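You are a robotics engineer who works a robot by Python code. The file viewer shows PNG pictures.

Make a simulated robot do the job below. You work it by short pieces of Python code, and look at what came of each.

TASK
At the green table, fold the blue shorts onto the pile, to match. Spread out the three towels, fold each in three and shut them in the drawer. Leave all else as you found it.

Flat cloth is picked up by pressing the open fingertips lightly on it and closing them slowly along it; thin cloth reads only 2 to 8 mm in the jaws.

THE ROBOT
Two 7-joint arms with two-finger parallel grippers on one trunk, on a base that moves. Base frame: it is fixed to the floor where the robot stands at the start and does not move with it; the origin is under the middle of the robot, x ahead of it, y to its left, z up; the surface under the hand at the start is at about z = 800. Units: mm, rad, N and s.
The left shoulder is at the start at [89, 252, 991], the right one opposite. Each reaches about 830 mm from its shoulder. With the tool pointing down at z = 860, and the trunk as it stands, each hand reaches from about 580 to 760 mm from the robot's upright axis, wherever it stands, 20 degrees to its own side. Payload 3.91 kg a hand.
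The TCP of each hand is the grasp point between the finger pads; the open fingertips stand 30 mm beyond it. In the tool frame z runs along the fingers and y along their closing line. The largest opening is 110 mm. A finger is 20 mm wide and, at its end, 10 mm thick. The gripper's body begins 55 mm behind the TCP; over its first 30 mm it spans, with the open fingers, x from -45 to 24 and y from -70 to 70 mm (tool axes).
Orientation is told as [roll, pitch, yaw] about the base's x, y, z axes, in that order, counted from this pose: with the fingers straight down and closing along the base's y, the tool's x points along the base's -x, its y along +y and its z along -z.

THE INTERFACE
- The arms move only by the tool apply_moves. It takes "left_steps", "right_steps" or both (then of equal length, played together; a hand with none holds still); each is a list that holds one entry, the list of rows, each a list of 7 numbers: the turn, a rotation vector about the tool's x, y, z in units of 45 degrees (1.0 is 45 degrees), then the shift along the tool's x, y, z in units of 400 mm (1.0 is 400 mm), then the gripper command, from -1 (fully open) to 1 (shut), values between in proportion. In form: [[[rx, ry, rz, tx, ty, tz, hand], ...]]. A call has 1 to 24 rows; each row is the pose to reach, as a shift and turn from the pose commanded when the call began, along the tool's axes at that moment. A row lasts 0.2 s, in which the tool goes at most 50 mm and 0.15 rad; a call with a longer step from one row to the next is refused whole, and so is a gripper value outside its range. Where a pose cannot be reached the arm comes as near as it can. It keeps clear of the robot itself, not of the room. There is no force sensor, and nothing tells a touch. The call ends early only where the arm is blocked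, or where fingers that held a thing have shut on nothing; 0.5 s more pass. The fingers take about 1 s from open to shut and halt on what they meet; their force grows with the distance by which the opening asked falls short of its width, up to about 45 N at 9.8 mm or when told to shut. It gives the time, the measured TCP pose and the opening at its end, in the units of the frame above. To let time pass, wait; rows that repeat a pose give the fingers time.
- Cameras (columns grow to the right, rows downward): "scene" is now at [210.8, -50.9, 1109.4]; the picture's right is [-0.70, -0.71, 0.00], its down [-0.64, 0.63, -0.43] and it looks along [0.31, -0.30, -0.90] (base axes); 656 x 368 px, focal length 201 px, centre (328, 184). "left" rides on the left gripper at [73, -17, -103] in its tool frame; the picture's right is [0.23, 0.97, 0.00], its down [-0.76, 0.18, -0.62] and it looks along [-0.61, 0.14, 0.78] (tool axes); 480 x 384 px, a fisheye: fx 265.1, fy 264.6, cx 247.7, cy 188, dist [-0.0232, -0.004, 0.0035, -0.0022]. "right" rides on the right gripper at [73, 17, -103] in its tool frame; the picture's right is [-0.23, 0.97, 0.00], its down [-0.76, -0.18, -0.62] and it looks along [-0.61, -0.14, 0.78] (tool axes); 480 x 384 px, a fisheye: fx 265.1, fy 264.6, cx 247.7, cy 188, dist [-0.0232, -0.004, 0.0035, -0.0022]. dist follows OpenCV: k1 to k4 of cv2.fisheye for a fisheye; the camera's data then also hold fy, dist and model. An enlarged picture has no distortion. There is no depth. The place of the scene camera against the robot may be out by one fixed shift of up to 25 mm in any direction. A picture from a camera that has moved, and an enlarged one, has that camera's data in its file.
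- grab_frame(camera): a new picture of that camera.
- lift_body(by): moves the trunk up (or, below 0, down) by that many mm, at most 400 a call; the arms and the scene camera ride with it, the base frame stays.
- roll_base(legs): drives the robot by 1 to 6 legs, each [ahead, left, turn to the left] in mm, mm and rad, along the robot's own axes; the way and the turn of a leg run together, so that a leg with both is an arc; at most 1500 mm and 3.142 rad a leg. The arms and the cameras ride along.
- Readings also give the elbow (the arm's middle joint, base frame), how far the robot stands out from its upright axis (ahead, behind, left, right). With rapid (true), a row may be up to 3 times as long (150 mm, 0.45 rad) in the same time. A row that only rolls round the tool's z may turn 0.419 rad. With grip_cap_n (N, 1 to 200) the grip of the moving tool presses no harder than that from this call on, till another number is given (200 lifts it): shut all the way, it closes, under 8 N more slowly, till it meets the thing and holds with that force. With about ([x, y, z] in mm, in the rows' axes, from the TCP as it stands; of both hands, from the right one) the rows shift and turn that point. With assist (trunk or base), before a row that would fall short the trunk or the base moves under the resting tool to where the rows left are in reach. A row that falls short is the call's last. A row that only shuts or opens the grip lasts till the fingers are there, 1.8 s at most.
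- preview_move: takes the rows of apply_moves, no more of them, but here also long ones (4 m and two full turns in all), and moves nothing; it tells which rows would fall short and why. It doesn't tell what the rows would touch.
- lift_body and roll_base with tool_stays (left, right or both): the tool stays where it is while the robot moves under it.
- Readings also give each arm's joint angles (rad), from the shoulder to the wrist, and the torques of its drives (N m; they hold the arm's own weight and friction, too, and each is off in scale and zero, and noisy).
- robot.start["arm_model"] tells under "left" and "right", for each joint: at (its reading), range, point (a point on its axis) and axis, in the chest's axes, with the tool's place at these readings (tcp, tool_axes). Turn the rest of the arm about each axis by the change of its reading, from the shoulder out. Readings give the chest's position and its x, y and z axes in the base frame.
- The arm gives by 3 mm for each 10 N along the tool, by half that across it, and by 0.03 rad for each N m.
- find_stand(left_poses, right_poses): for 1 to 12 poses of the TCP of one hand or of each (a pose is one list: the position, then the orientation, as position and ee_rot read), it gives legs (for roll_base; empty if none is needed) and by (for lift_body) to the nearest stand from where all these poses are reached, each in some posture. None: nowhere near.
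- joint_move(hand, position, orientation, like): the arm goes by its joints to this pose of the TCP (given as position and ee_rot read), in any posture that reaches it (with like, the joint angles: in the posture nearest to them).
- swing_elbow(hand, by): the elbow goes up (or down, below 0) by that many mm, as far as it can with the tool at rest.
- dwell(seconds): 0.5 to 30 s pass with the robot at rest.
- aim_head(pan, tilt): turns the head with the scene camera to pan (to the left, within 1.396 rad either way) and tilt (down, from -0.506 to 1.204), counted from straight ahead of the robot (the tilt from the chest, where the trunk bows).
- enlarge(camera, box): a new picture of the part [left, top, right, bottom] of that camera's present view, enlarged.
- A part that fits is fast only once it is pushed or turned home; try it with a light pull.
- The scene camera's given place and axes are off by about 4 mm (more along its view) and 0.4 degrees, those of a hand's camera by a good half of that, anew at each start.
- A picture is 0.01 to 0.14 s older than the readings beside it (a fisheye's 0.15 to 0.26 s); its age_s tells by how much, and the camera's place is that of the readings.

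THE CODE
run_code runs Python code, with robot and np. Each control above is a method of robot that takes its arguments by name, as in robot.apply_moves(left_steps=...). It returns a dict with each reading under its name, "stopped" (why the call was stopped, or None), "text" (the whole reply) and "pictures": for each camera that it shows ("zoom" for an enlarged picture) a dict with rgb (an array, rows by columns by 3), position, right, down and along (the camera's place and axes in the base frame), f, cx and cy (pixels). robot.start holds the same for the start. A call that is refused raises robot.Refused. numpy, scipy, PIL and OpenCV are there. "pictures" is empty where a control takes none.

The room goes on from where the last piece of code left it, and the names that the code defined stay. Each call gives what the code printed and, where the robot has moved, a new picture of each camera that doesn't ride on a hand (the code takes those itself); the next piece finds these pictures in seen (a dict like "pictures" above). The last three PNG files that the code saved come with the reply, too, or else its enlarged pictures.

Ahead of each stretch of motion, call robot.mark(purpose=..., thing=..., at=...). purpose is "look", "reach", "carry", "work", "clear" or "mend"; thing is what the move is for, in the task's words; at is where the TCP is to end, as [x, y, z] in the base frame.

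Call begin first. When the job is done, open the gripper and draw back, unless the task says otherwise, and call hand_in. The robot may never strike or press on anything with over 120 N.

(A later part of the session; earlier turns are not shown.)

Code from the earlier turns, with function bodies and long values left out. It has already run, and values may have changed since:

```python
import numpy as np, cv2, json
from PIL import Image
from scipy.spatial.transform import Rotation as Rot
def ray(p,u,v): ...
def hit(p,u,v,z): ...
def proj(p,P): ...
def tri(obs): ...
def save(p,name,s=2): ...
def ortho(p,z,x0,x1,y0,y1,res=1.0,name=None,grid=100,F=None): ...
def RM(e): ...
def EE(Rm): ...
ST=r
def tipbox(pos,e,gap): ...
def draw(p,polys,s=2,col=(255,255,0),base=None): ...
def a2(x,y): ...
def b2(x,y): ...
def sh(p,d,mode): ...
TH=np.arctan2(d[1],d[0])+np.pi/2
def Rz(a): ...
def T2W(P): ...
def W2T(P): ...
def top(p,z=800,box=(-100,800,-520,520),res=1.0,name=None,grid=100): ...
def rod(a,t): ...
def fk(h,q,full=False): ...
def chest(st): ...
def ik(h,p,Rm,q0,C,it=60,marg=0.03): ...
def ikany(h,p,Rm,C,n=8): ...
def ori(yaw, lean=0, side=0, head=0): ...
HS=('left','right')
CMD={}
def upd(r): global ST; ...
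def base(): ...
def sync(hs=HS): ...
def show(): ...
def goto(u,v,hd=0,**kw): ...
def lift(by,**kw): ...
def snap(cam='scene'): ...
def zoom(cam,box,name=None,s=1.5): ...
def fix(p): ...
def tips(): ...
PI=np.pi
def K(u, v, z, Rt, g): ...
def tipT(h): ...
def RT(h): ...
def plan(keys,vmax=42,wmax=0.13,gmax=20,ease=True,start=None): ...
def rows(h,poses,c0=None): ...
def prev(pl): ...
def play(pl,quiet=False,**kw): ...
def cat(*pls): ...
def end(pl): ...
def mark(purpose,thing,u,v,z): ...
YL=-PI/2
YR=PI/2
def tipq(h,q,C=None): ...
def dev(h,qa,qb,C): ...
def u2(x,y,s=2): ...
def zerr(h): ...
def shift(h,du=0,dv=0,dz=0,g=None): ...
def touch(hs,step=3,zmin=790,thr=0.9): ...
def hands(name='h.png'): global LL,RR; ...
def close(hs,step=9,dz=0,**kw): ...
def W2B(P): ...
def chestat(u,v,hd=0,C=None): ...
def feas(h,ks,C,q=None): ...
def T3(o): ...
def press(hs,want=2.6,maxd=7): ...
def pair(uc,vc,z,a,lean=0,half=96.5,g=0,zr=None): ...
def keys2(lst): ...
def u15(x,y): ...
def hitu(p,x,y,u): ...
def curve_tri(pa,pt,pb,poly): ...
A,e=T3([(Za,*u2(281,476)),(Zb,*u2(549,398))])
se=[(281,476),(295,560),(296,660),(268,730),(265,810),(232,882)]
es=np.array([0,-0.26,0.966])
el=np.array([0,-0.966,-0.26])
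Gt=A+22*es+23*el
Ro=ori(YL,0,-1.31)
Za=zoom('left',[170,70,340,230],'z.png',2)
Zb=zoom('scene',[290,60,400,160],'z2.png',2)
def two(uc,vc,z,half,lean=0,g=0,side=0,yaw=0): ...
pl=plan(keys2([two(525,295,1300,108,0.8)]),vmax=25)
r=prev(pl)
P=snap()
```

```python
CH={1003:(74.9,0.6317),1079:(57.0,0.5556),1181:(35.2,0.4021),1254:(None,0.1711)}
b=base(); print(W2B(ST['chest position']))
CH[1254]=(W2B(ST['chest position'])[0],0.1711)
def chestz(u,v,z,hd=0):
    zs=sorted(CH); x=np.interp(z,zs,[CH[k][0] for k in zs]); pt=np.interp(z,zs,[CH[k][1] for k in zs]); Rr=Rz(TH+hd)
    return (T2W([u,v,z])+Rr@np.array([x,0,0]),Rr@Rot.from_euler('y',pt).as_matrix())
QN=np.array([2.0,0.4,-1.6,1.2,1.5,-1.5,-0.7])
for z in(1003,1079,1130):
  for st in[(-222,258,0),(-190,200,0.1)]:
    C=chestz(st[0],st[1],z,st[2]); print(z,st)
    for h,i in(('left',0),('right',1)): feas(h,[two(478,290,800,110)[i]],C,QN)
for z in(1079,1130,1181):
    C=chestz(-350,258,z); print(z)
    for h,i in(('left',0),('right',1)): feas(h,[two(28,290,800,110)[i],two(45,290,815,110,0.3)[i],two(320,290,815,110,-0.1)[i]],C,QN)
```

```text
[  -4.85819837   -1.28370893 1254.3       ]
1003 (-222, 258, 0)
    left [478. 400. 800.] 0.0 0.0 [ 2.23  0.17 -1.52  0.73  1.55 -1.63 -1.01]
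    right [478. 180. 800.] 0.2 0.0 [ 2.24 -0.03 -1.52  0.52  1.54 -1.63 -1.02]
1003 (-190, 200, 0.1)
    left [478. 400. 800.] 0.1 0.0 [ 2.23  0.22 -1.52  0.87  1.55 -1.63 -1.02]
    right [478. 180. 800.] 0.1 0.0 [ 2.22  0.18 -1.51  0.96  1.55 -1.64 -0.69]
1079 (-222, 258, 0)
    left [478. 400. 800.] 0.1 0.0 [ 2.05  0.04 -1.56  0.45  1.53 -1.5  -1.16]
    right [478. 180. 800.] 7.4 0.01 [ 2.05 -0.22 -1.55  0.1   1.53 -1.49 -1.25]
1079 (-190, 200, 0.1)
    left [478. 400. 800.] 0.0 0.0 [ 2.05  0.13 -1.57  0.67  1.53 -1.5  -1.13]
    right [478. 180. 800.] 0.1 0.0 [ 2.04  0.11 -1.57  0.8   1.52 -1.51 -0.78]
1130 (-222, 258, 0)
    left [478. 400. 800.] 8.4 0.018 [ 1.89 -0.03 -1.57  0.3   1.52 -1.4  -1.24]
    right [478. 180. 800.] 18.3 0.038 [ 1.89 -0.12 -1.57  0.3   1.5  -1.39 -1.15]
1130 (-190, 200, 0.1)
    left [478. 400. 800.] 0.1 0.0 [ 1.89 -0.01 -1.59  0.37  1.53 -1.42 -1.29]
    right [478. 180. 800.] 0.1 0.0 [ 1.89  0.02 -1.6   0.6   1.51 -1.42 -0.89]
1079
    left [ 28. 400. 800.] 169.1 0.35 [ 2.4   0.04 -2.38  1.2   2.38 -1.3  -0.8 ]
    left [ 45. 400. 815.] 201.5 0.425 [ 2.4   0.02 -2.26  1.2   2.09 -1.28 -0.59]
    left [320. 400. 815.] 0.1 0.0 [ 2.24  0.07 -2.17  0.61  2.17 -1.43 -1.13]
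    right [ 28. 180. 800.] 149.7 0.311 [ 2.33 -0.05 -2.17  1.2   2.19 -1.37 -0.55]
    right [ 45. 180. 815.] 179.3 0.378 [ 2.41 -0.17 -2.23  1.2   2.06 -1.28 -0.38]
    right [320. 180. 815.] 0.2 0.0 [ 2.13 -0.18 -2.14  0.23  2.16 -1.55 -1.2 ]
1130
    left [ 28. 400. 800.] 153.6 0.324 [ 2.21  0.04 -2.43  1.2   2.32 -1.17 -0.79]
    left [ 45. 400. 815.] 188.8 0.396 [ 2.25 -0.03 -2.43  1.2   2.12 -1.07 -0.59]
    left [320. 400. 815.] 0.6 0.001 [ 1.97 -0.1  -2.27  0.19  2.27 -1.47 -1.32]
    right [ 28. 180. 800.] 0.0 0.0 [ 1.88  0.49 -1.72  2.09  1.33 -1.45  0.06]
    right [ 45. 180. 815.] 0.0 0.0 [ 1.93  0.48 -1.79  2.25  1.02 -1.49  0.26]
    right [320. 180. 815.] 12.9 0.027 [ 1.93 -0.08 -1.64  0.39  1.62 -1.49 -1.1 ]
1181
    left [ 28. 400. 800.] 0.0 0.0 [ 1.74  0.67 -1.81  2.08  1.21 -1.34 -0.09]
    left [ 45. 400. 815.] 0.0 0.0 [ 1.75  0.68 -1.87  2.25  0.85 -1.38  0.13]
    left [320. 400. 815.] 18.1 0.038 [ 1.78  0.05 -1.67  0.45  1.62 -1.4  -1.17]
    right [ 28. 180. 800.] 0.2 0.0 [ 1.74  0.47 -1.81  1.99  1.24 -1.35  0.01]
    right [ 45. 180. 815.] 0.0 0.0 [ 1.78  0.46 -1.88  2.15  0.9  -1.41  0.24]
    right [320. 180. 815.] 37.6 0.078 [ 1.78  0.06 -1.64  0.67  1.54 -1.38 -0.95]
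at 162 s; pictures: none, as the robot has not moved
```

```python
VC=292
LD=[(508,1272,0.75),(445,1240,0.65),(330,1128,0.5),(205,992,0.35),(105,885,0.25),(58,835,0.2)]
pl=plan(keys2([two(u,VC,z,111,l) for u,z,l in LD]),vmax=36)
r=prev(pl)
pl2=plan(keys2([two(45,VC,815,111,0.2),two(5,VC,815,111,0.1,g=30),two(25,VC,850,111,0,g=30),two(25,VC,800,111,0,g=30)]),start=end(pl))
r2=prev(cat(pl,pl2))
```

```text
20 rows: every row is in reach
26 rows: every row is in reach
at 164 s; pictures: scene
```

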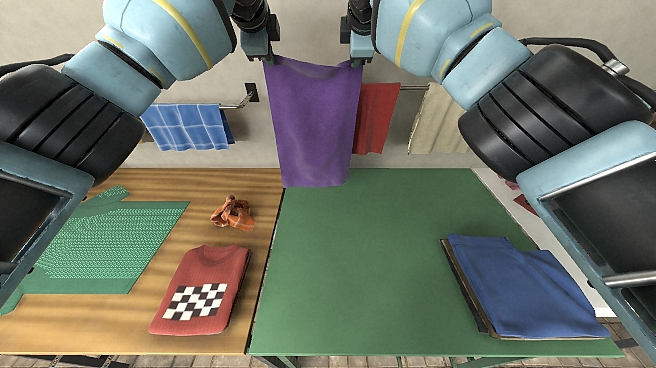

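```python
mark('work','purple towel',58,181,835)
play(pl)
r=upd(robot.aim_head(pan=0,tilt=1.05))
P=snap(); save(P,'scene.png'); hands()
top(P,803,(-60,620,-140,470),0.8,name='o.png',grid=50);
```

```text
t 168.8 base T [-222.  258.] -0.001 stopped None
  left tip T [ 56.  403.4 836.6] err [-1.9  0.3  1.6] rot err 0.004 gap 2.8 elbow [ -28.  709. 1051.] q [ 0.89  0.73 -1.44  2.31  0.6  -1.63 -0.08]
  right tip T [ 58.8 181.4 834.7] err [ 0.7  0.2 -0.3] rot err 0.007 gap 4.8 elbow [  12. -128. 1038.] q [ 0.97  0.5  -1.53  2.19  0.62 -1.68  0.04]
at 170 s; pictures: scene, scene.png, h.png, o.png
```

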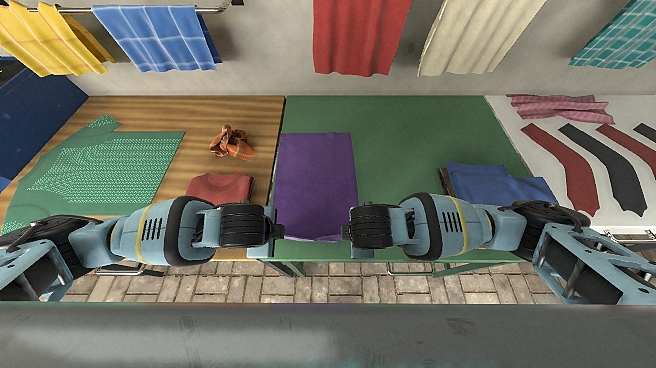

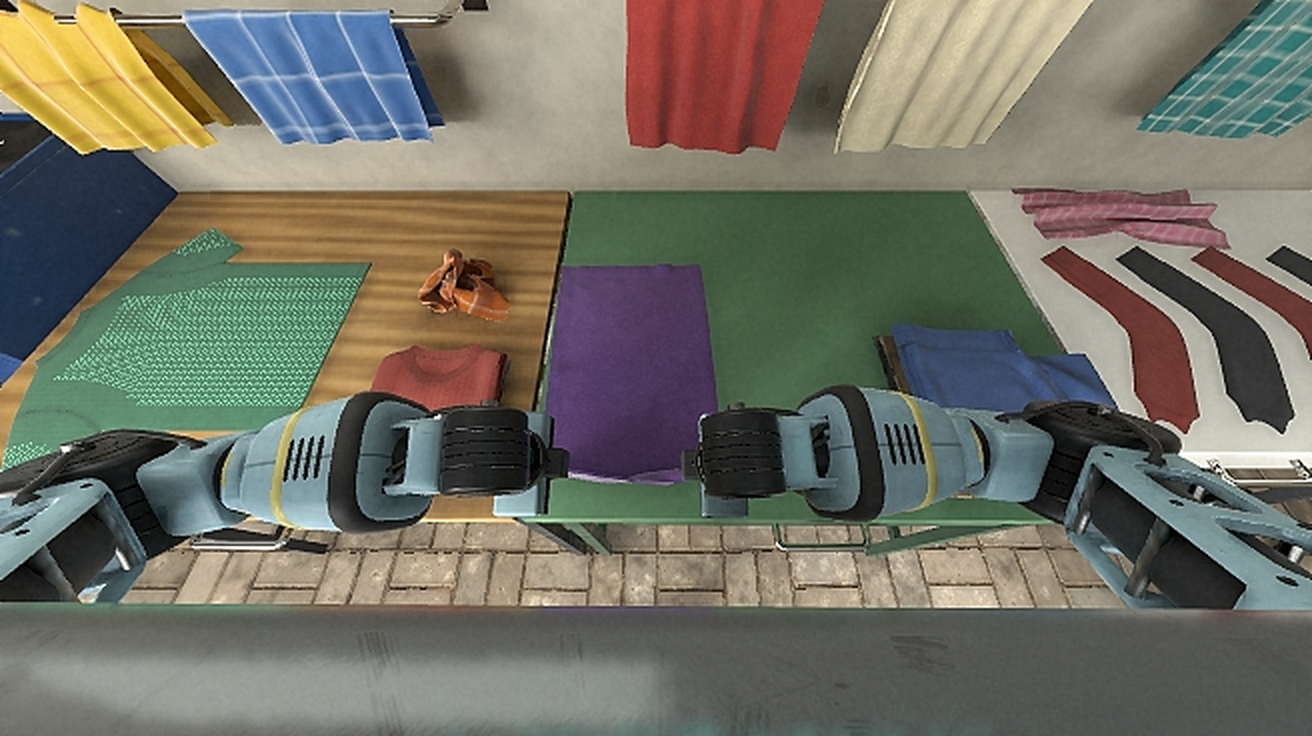

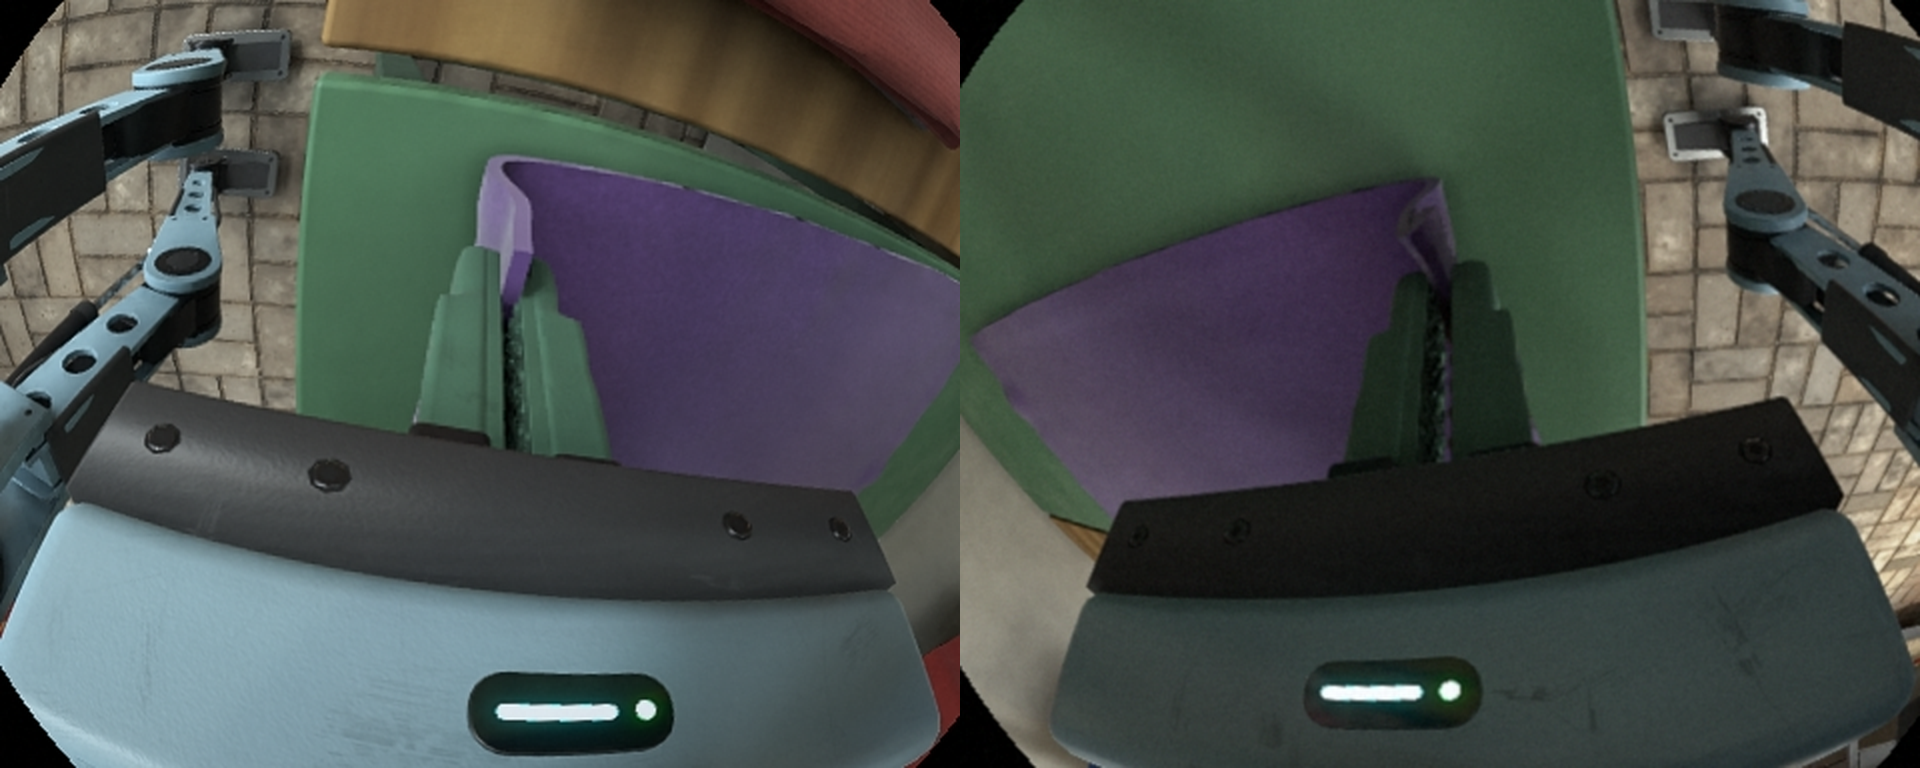

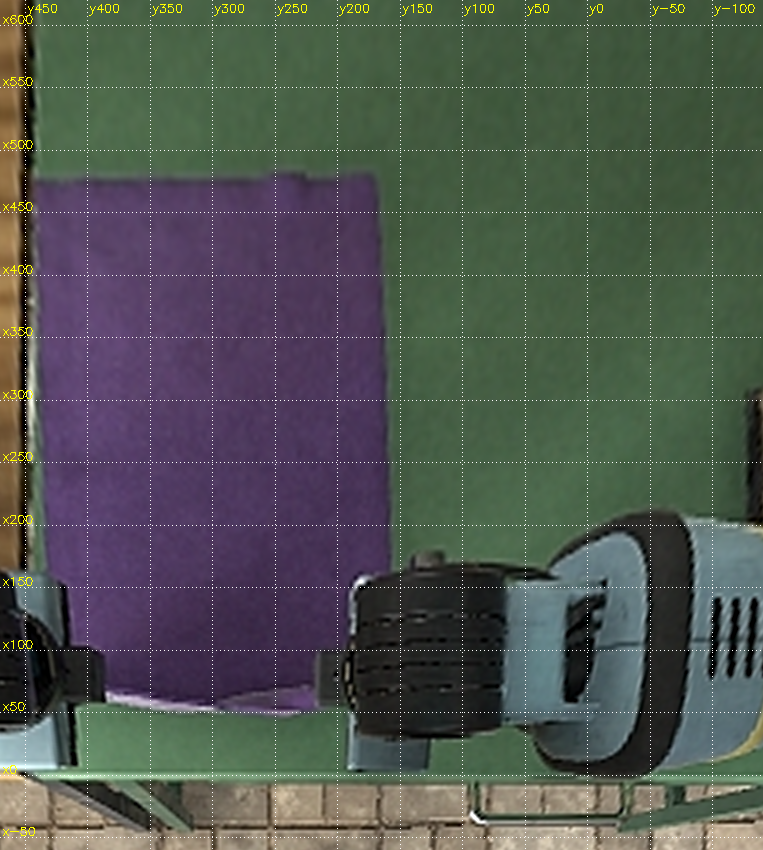

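```python
sync(); CMD['left'][2]=CMD['right'][2]=0.
pl=plan(keys2([two(38,VC,816,111,0.15),two(28,VC,810,111,0.1)]),vmax=18)
pl2=plan(keys2([two(16,VC,809,111,0.05,g=26),two(-14,VC,809,111,0,g=30),two(-8,VC,835,111,0,g=36)]),vmax=18,gmax=14,start=end(pl))
r=prev(cat(pl,pl2))
if r['text']=='every row is in reach':
    play(pl,quiet=True); mark('clear','purple towel',-8,181,835); play(pl2)
    P=snap(); Z=zoom('scene',[250,120,390,280],'z.png',2); hands()
    Image.fromarray(np.hstack([top(p,803,(-60,520,120,470),0.7,grid=50) for p in(Z,LL,RR)])).save('o.png')
```

```text
11 rows: every row is in reach
t 173.0 base T [-222.  259.] -0.001 stopped None
  left tip T [ -7.4 402.7 834.2] err [ 0.7 -0.4 -0.8] rot err 0.005 gap 36.0 elbow [ -39.  709. 1041.] q [ 0.83  0.73 -1.43  2.36  0.76 -1.68 -0.03]
  right tip T [ -7.8 181.3 834.2] err [ 0.2  0.4 -0.8] rot err 0.002 gap 35.8 elbow [-1.000e+00 -1.250e+02  1.022e+03] q [ 0.9   0.49 -1.51  2.25  0.77 -1.75  0.09]
at 173 s; pictures: scene, z.png, h.png, o.png
```

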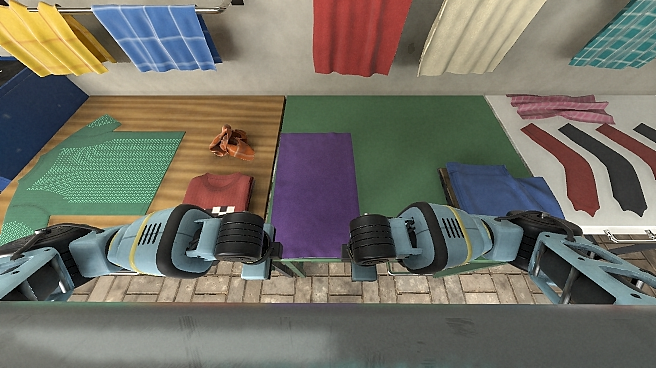

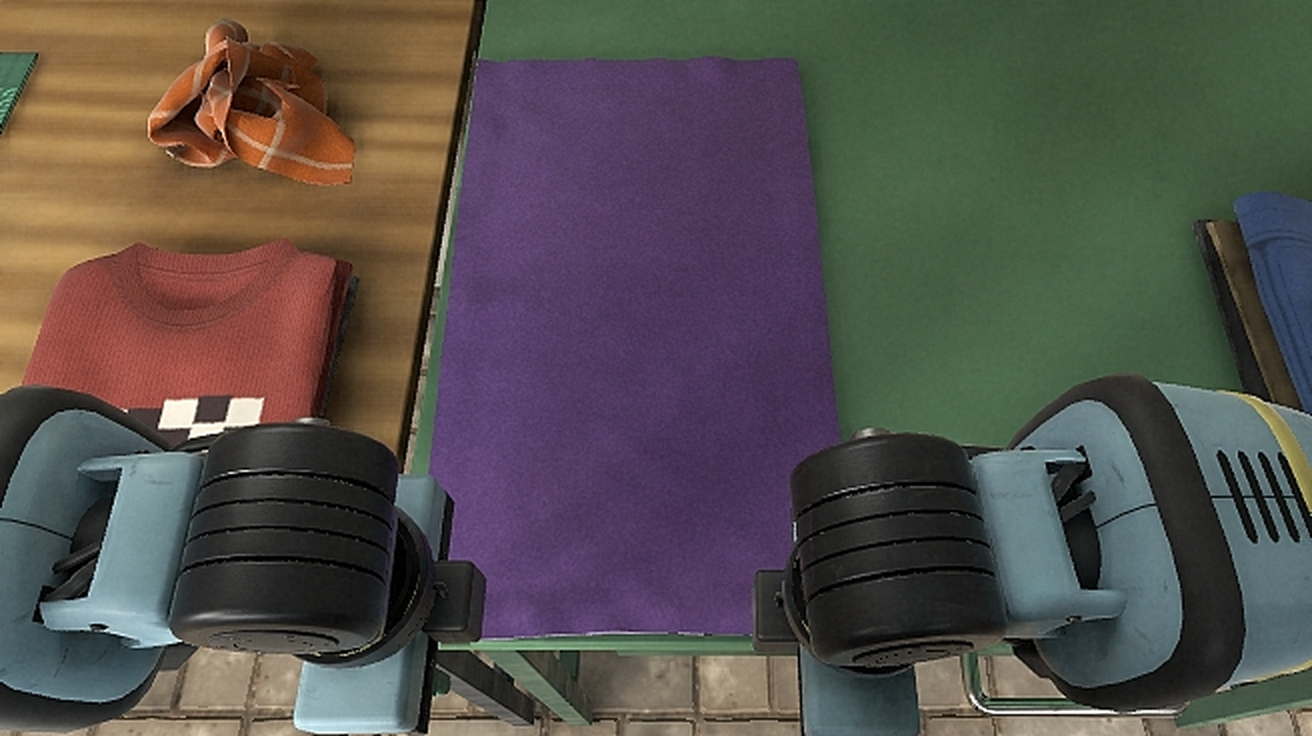

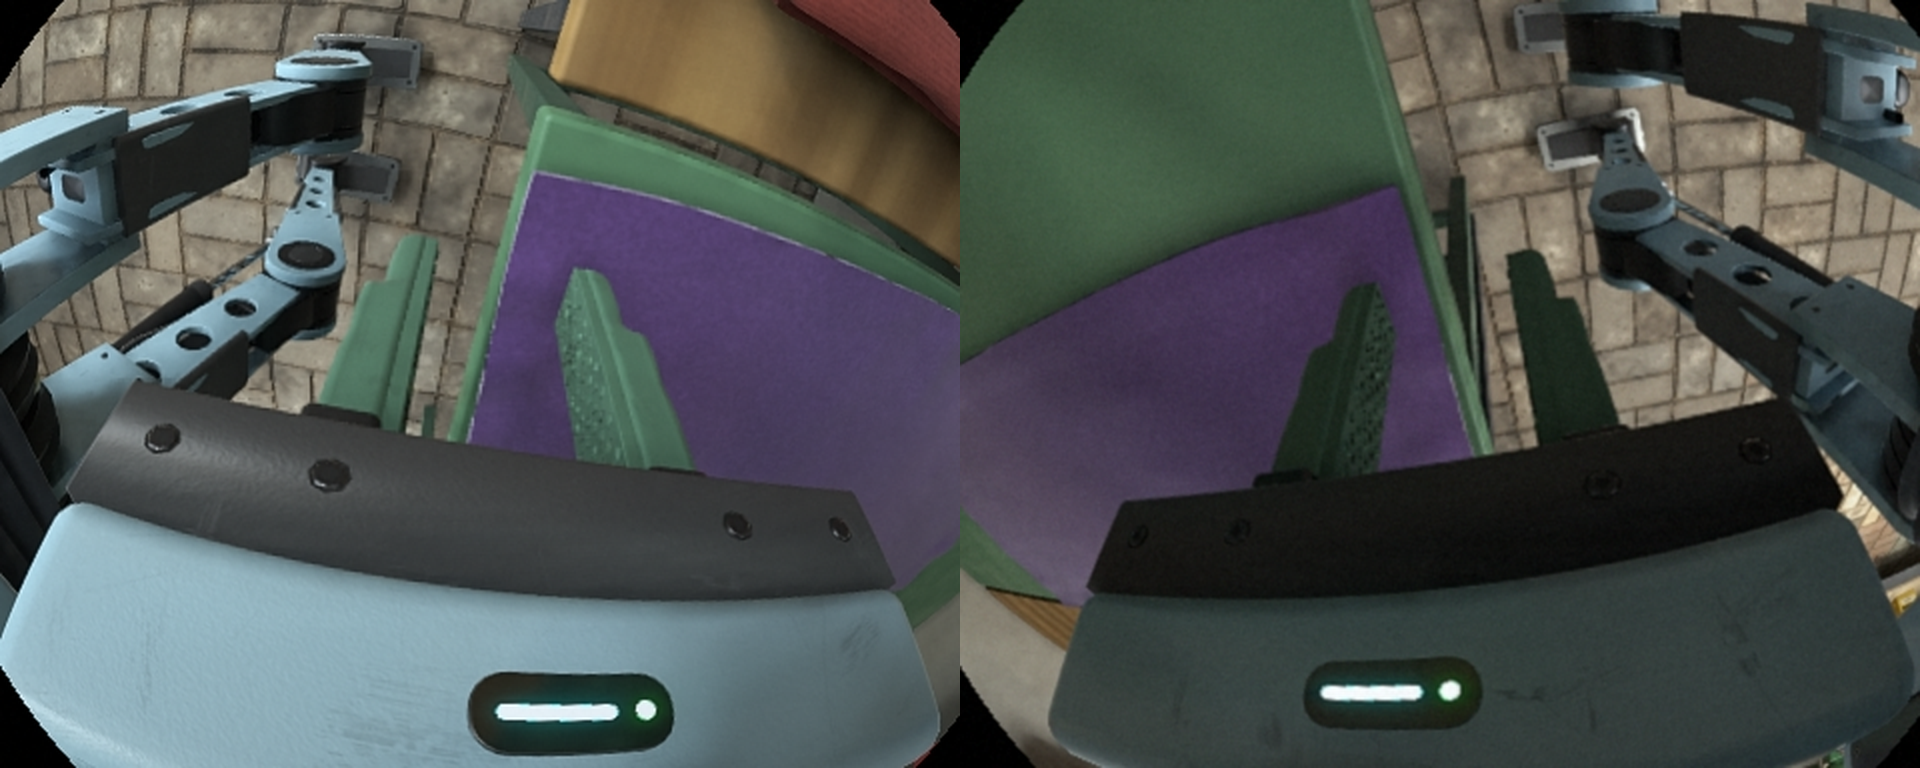

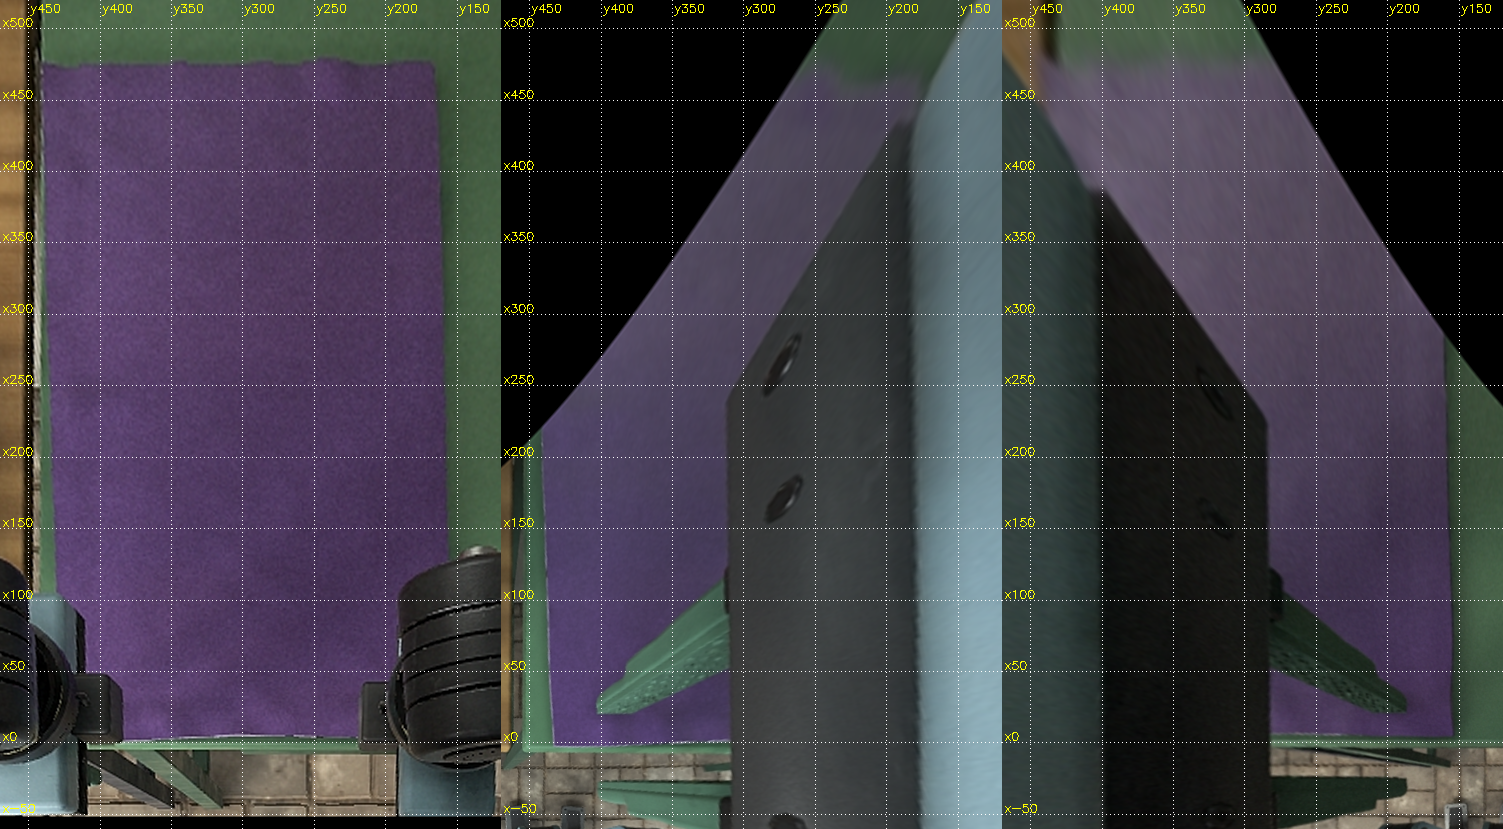

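```python
upd(robot.dwell(seconds=1.0))
mark('reach','purple towel',17,177,800)
def two2(ul,vl,zl,ur,vr,zr,lean=0,g=0): return K(ul,vl,zl,ori(YL,lean),g),K(ur,vr,zr,ori(YR,lean),g)
pl=plan(keys2([two2(14,408,822,18,177,824,0,36),two2(14,408,799.5,18,177,802,0,36)]),vmax=16)
play(pl,quiet=True); print([round(zerr(h),1) for h in HS])
press(HS,2.2)
def close(hs,step=12.5,dz=0,**kw):
    g0=max(CMD[h][2] for h in hs); n=int(np.ceil(g0/step))
    pl={h:[shift(h,dz=dz*min(1,i/n),g=CMD[h][2]*max(0,1-i/n)) for i in range(1,n+1)] for h in hs}
    r=play(pl,**kw)
    if r['stopped']:
        sync(); play({h:[shift(h,g=0)] for h in hs},**kw)
    return r
close(HS)
hands()
```

```text
[np.float64(0.9), np.float64(1.1)]
press {'left': (np.float64(798.2), np.float64(1.7)), 'right': (np.float64(800.9), np.float64(2.0))}
t 177.9 base T [-222.  258.] -0.001 stopped None
  left tip T [ 15.5 406.6 800. ] err [ 1.3 -1.3  1.8] rot err 0.008 gap 4.2 elbow [ -43.  710. 1039.] q [ 0.81  0.73 -1.44  2.23  0.72 -1.58 -0.12]
  right tip T [ 19.1 177.4 802.8] err [0.9 0.4 1.9] rot err 0.005 gap 4.0 elbow [  -4. -130. 1023.] q [ 0.89  0.51 -1.51  2.13  0.75 -1.64 -0.01]
at 178 s; pictures: scene, h.png
```

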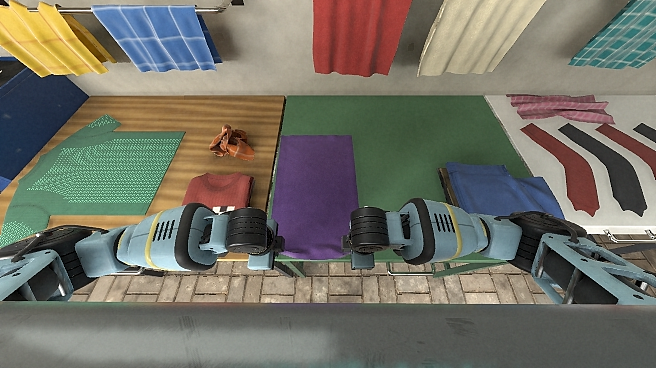

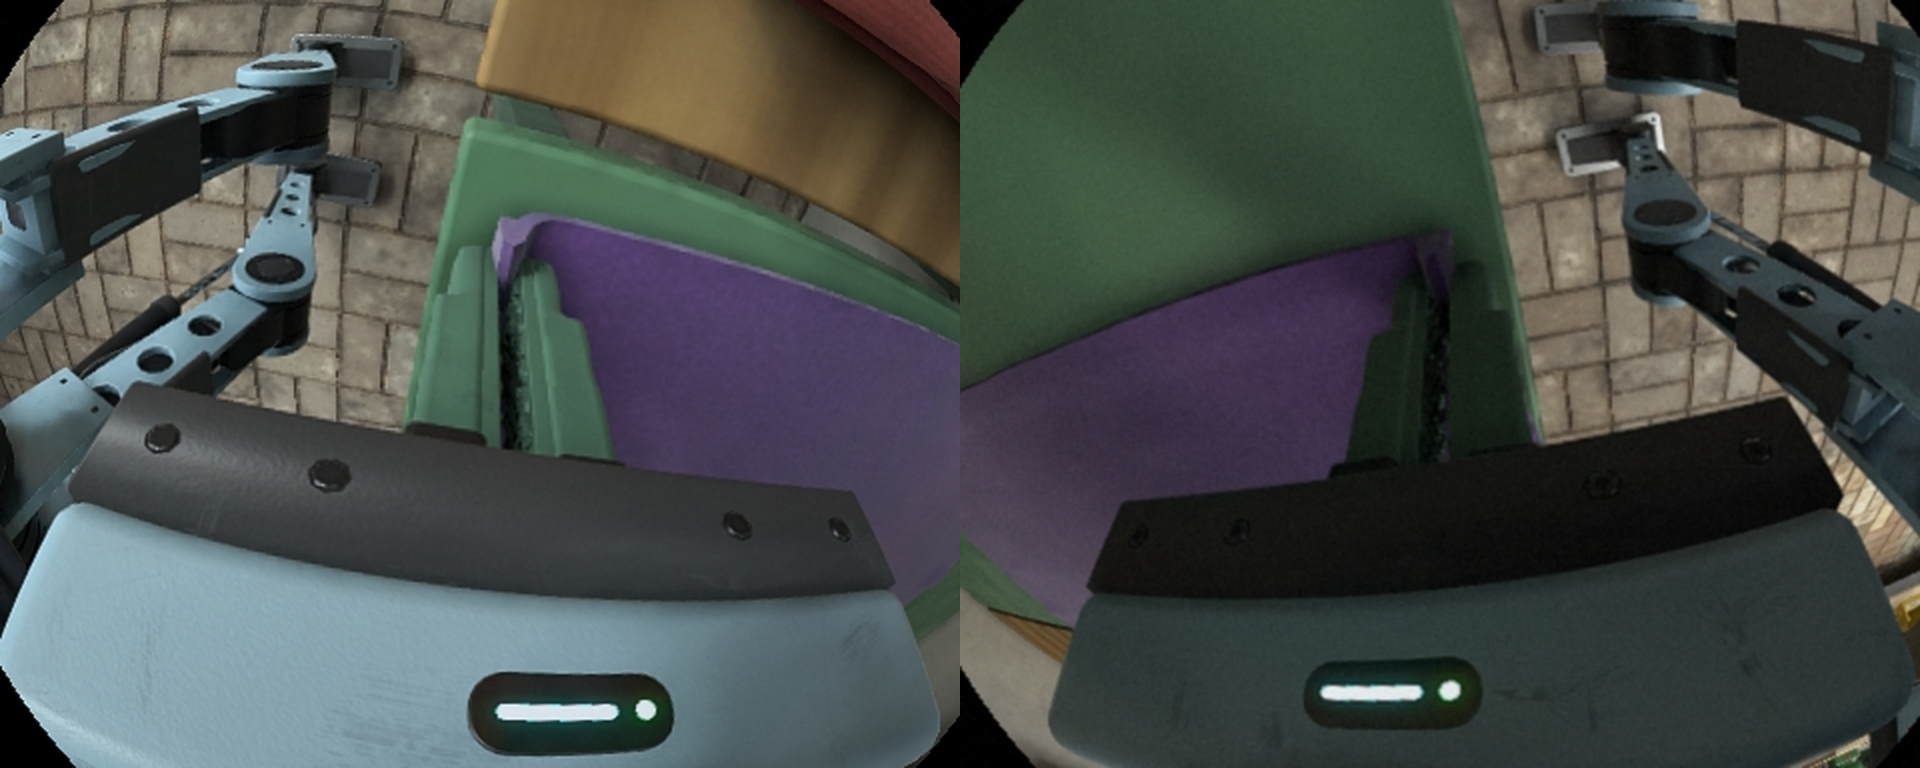

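```python
def edge_u(p,v,u0,u1,z=803,col=None):
    us=np.arange(u0,u1,1.0 if u1>u0 else -1.0); P_=T2W(np.stack([us,np.full_like(us,v),np.full_like(us,z)],-1)); x,y=proj(p,P_)
    c=cv2.remap(p['rgb'],x[None].astype(np.float32),y[None].astype(np.float32),cv2.INTER_LINEAR)[0].astype(float)
    g=(c[:,1]>c[:,0]*1.15)&(c[:,1]>c[:,2]*1.1)
    i=np.argmax(~g); return us[i]
Z=zoom('scene',[250,120,390,280]); far=[edge_u(Z,v,560,300) for v in(400,300,200)]; print(far)
uf=np.mean(far); F1=uf-474+156; print(F1)
mark('work','purple towel',F1+117,184,815)
def arc(u0,uF,s,vl0,vr0,dv,sg=1,lean1=-0.3,z0=802,zend=820):
    # fold about the line uF; s: cloth length from jaws to the fold line
    ks=[]
    for a,rr in[(0.55,0.92),(1.1,0.88),(1.65,0.88),(2.2,0.9),(2.7,0.92)]:
        f=a/PI; u=uF-sg*s*rr*np.cos(a); z=z0+s*rr*np.sin(a)
        ks.append(two2(u,vl0+dv*f,z,u,vr0+dv*f,z+2,lean1*f))
    u=uF+sg*(s-10); ks.append(two2(u,vl0+dv,zend,u,vr0+dv,zend+2,lean1))
    return ks
pl=plan(keys2(arc(16,F1,123,407,177.5,6)),vmax=30)
r=prev(pl)
if r['text']=='every row is in reach': play(pl)
Z=zoom('scene',[250,120,390,280],'z.png',2); hands()
Image.fromarray(np.hstack([top(p,806,(60,520,120,470),0.7,grid=50) for p in(Z,LL,RR)])).save('o.png')
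```

```text
[np.float64(560.0), np.float64(560.0), np.float64(560.0)]
242.0
16 rows: left hand would fall short: row 15, 16 (row 15: the arm is stretched; short by 23.0 mm and 0.035 rad; the last pose is in reach with the trunk moved by -100.0 mm; with assist the robot looks for a place from which the rows are in reach)
right hand would fall short: row 14, 15, 16 (row 14: the arm is stretched; short by 19.0 mm and 0.017 rad; the last pose is in reach with the trunk moved by -50.0 mm; with assist the robot looks for a place from which the rows are in reach)
at 178 s; pictures: scene, z.png, h.png, o.png
```

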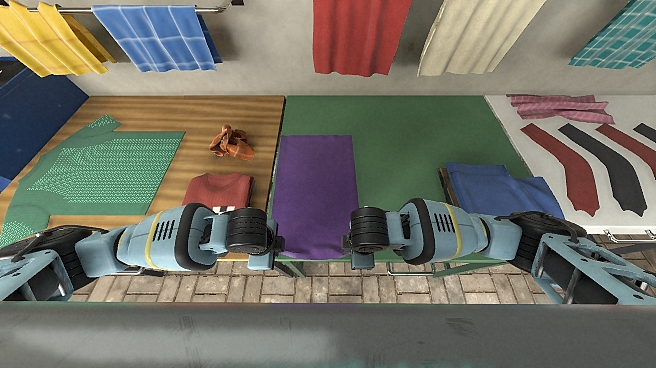

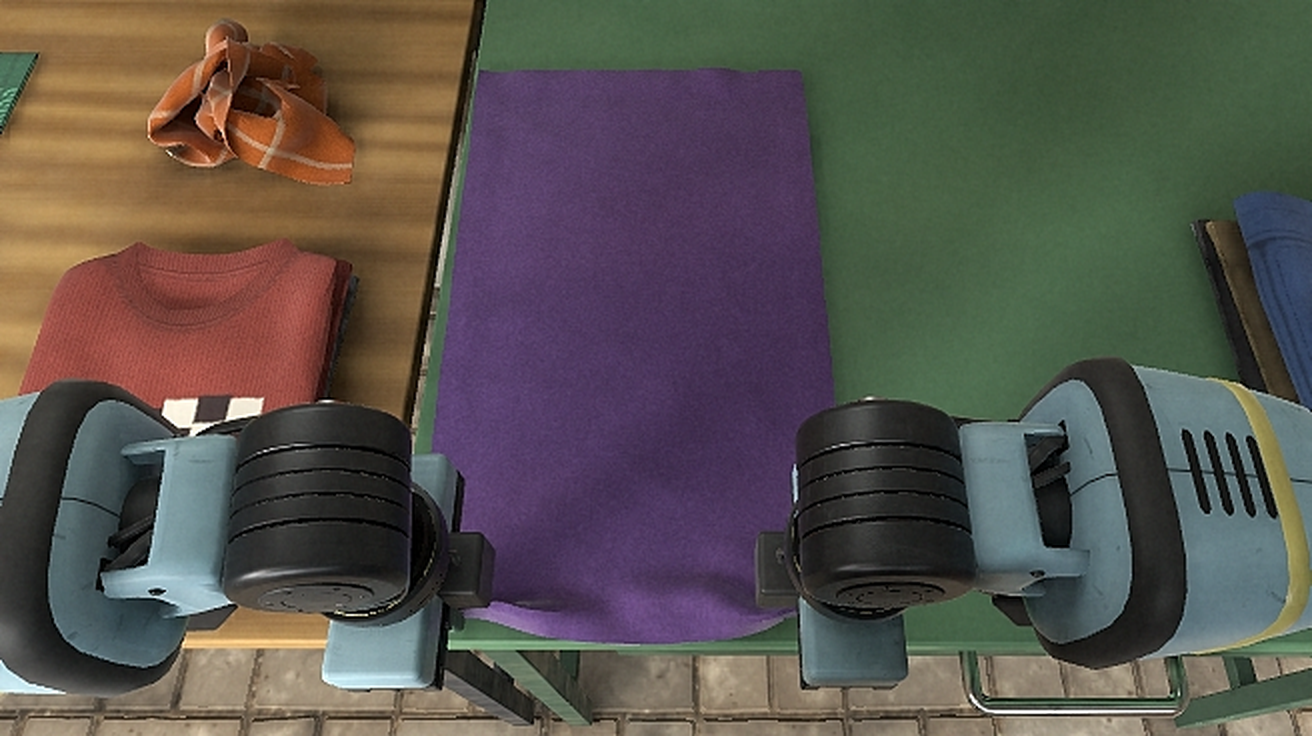

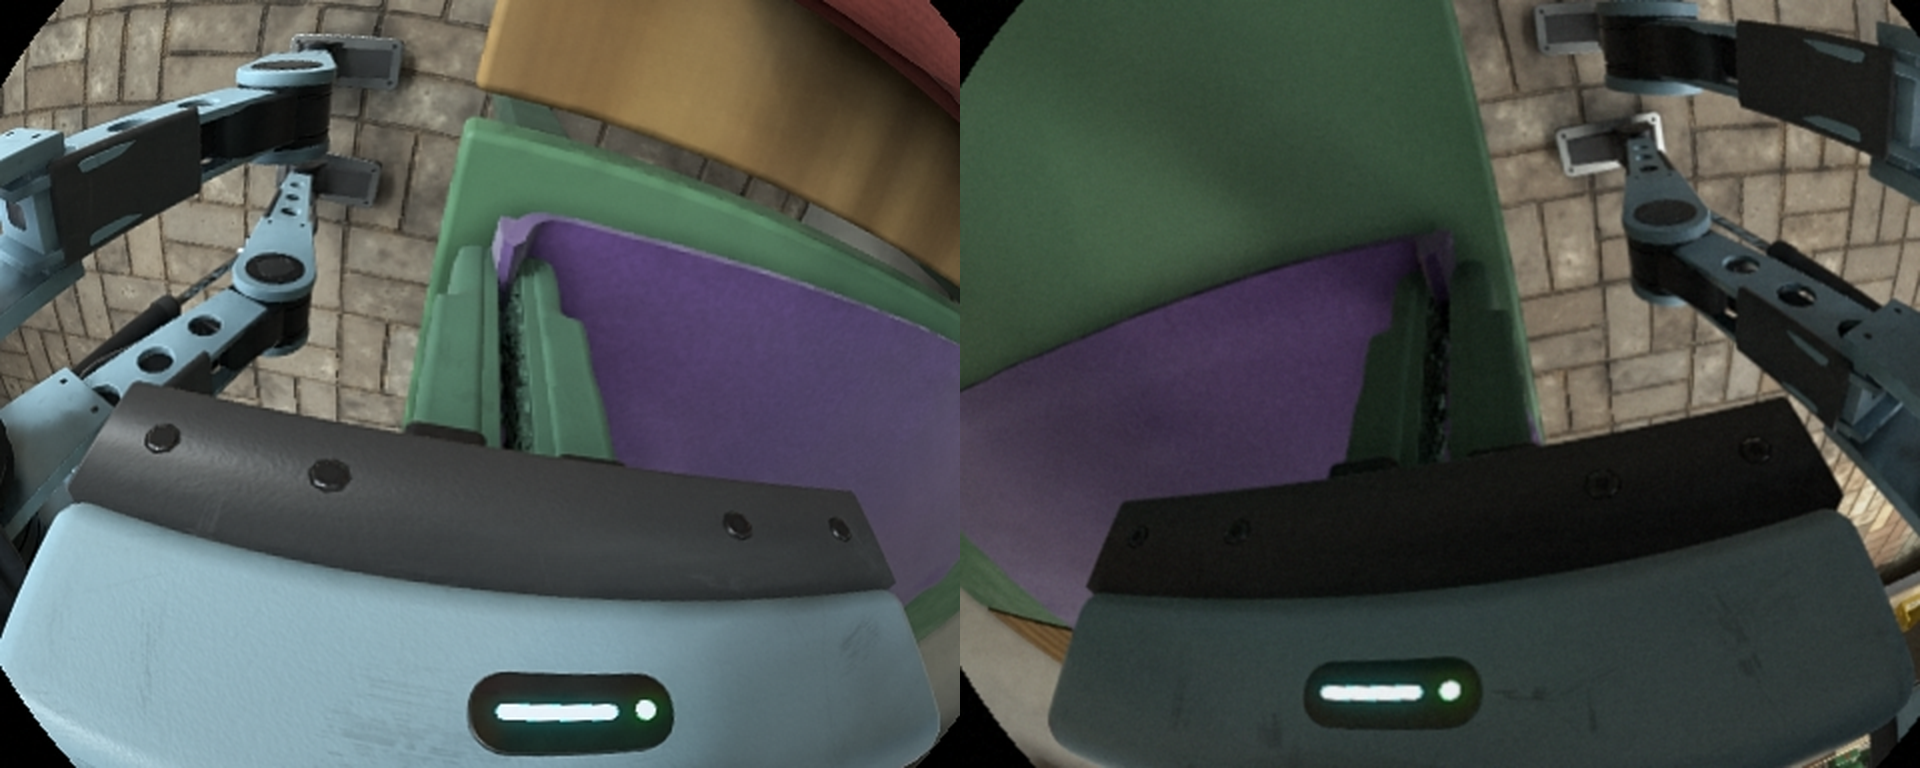

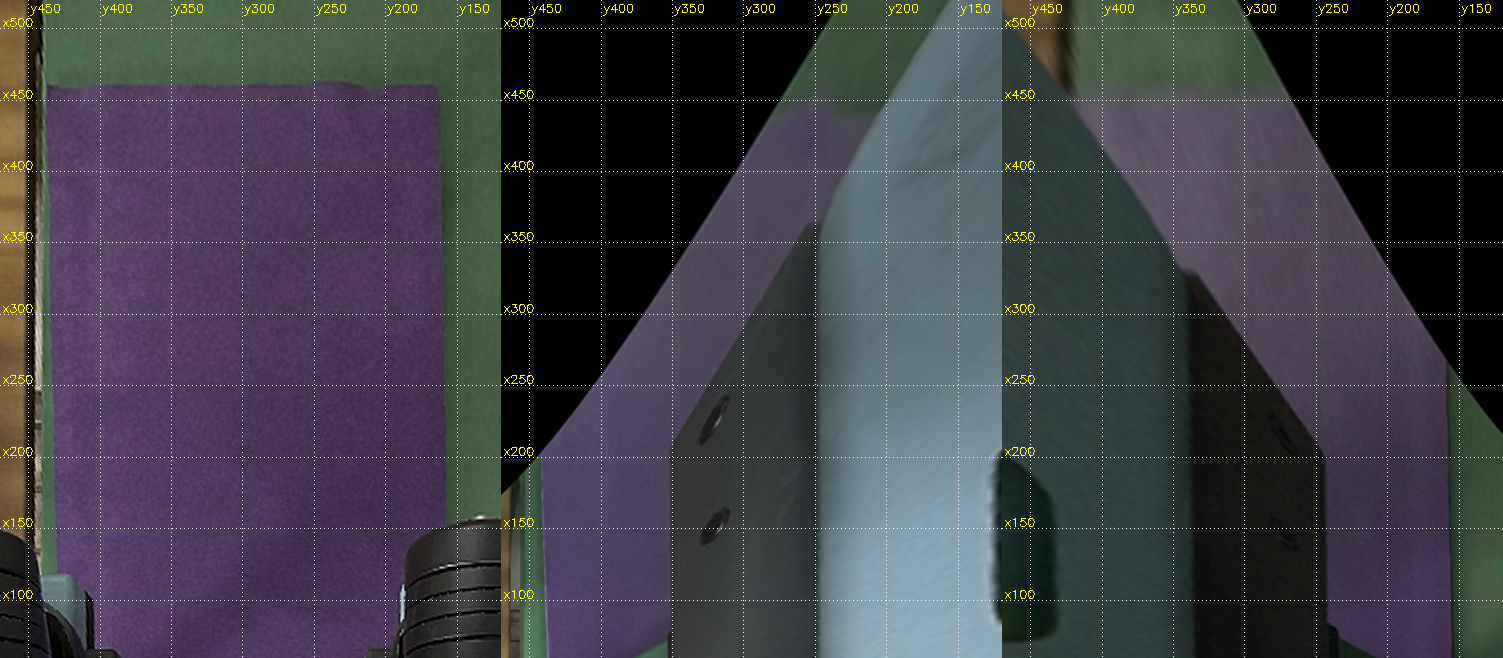

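```python
F1=143
mark('work','purple towel',F1+113,182,820)
def arc(uF,s,vl0,vr0,dv,sg=1,lean1=-0.35,z0=802,zend=822,spread=1.5):
    ks=[]
    for a,rr in[(0.55,0.95),(1.1,0.92),(1.65,0.92),(2.2,0.92),(2.7,0.92)]:
        f=a/PI; u=uF-sg*s*rr*np.cos(a); z=z0+s*rr*np.sin(a)
        ks.append(two2(u,vl0+dv*f+spread,z,u,vr0+dv*f-spread,z+2,lean1*min(1,2.2*f)))
    u=uF+sg*(s-12); ks.append(two2(u,vl0+dv+spread,zend,u,vr0+dv-spread,zend+2,lean1))
    return ks
pl=plan(keys2(arc(F1,125,407,177.5,4)),vmax=30)
r=prev(pl)
if r['text']=='every row is in reach': play(pl)
Z=zoom('scene',[250,120,390,280],'z.png',2); hands()
Image.fromarray(np.hstack([top(p,806,(60,520,120,470),0.7,grid=50) for p in(Z,LL,RR)])).save('o.png')
```

```text
14 rows: every row is in reach
t 181.2 base T [-222.  259.] -0.001 stopped None
  left tip T [256.6 412.6 821.9] err [ 0.5  0.  -0.1] rot err 0.006 gap 4.0 elbow [  84.  581. 1103.] q [ 1.25  0.31 -1.36  1.    1.36 -1.64 -0.89]
  right tip T [257.1 180.  823.2] err [ 1.   0.1 -0.8] rot err 0.005 gap 4.0 elbow [  93.   -0. 1106.] q [ 1.27  0.1  -1.38  0.84  1.36 -1.62 -0.85]
at 181 s; pictures: scene, z.png, h.png, o.png
```

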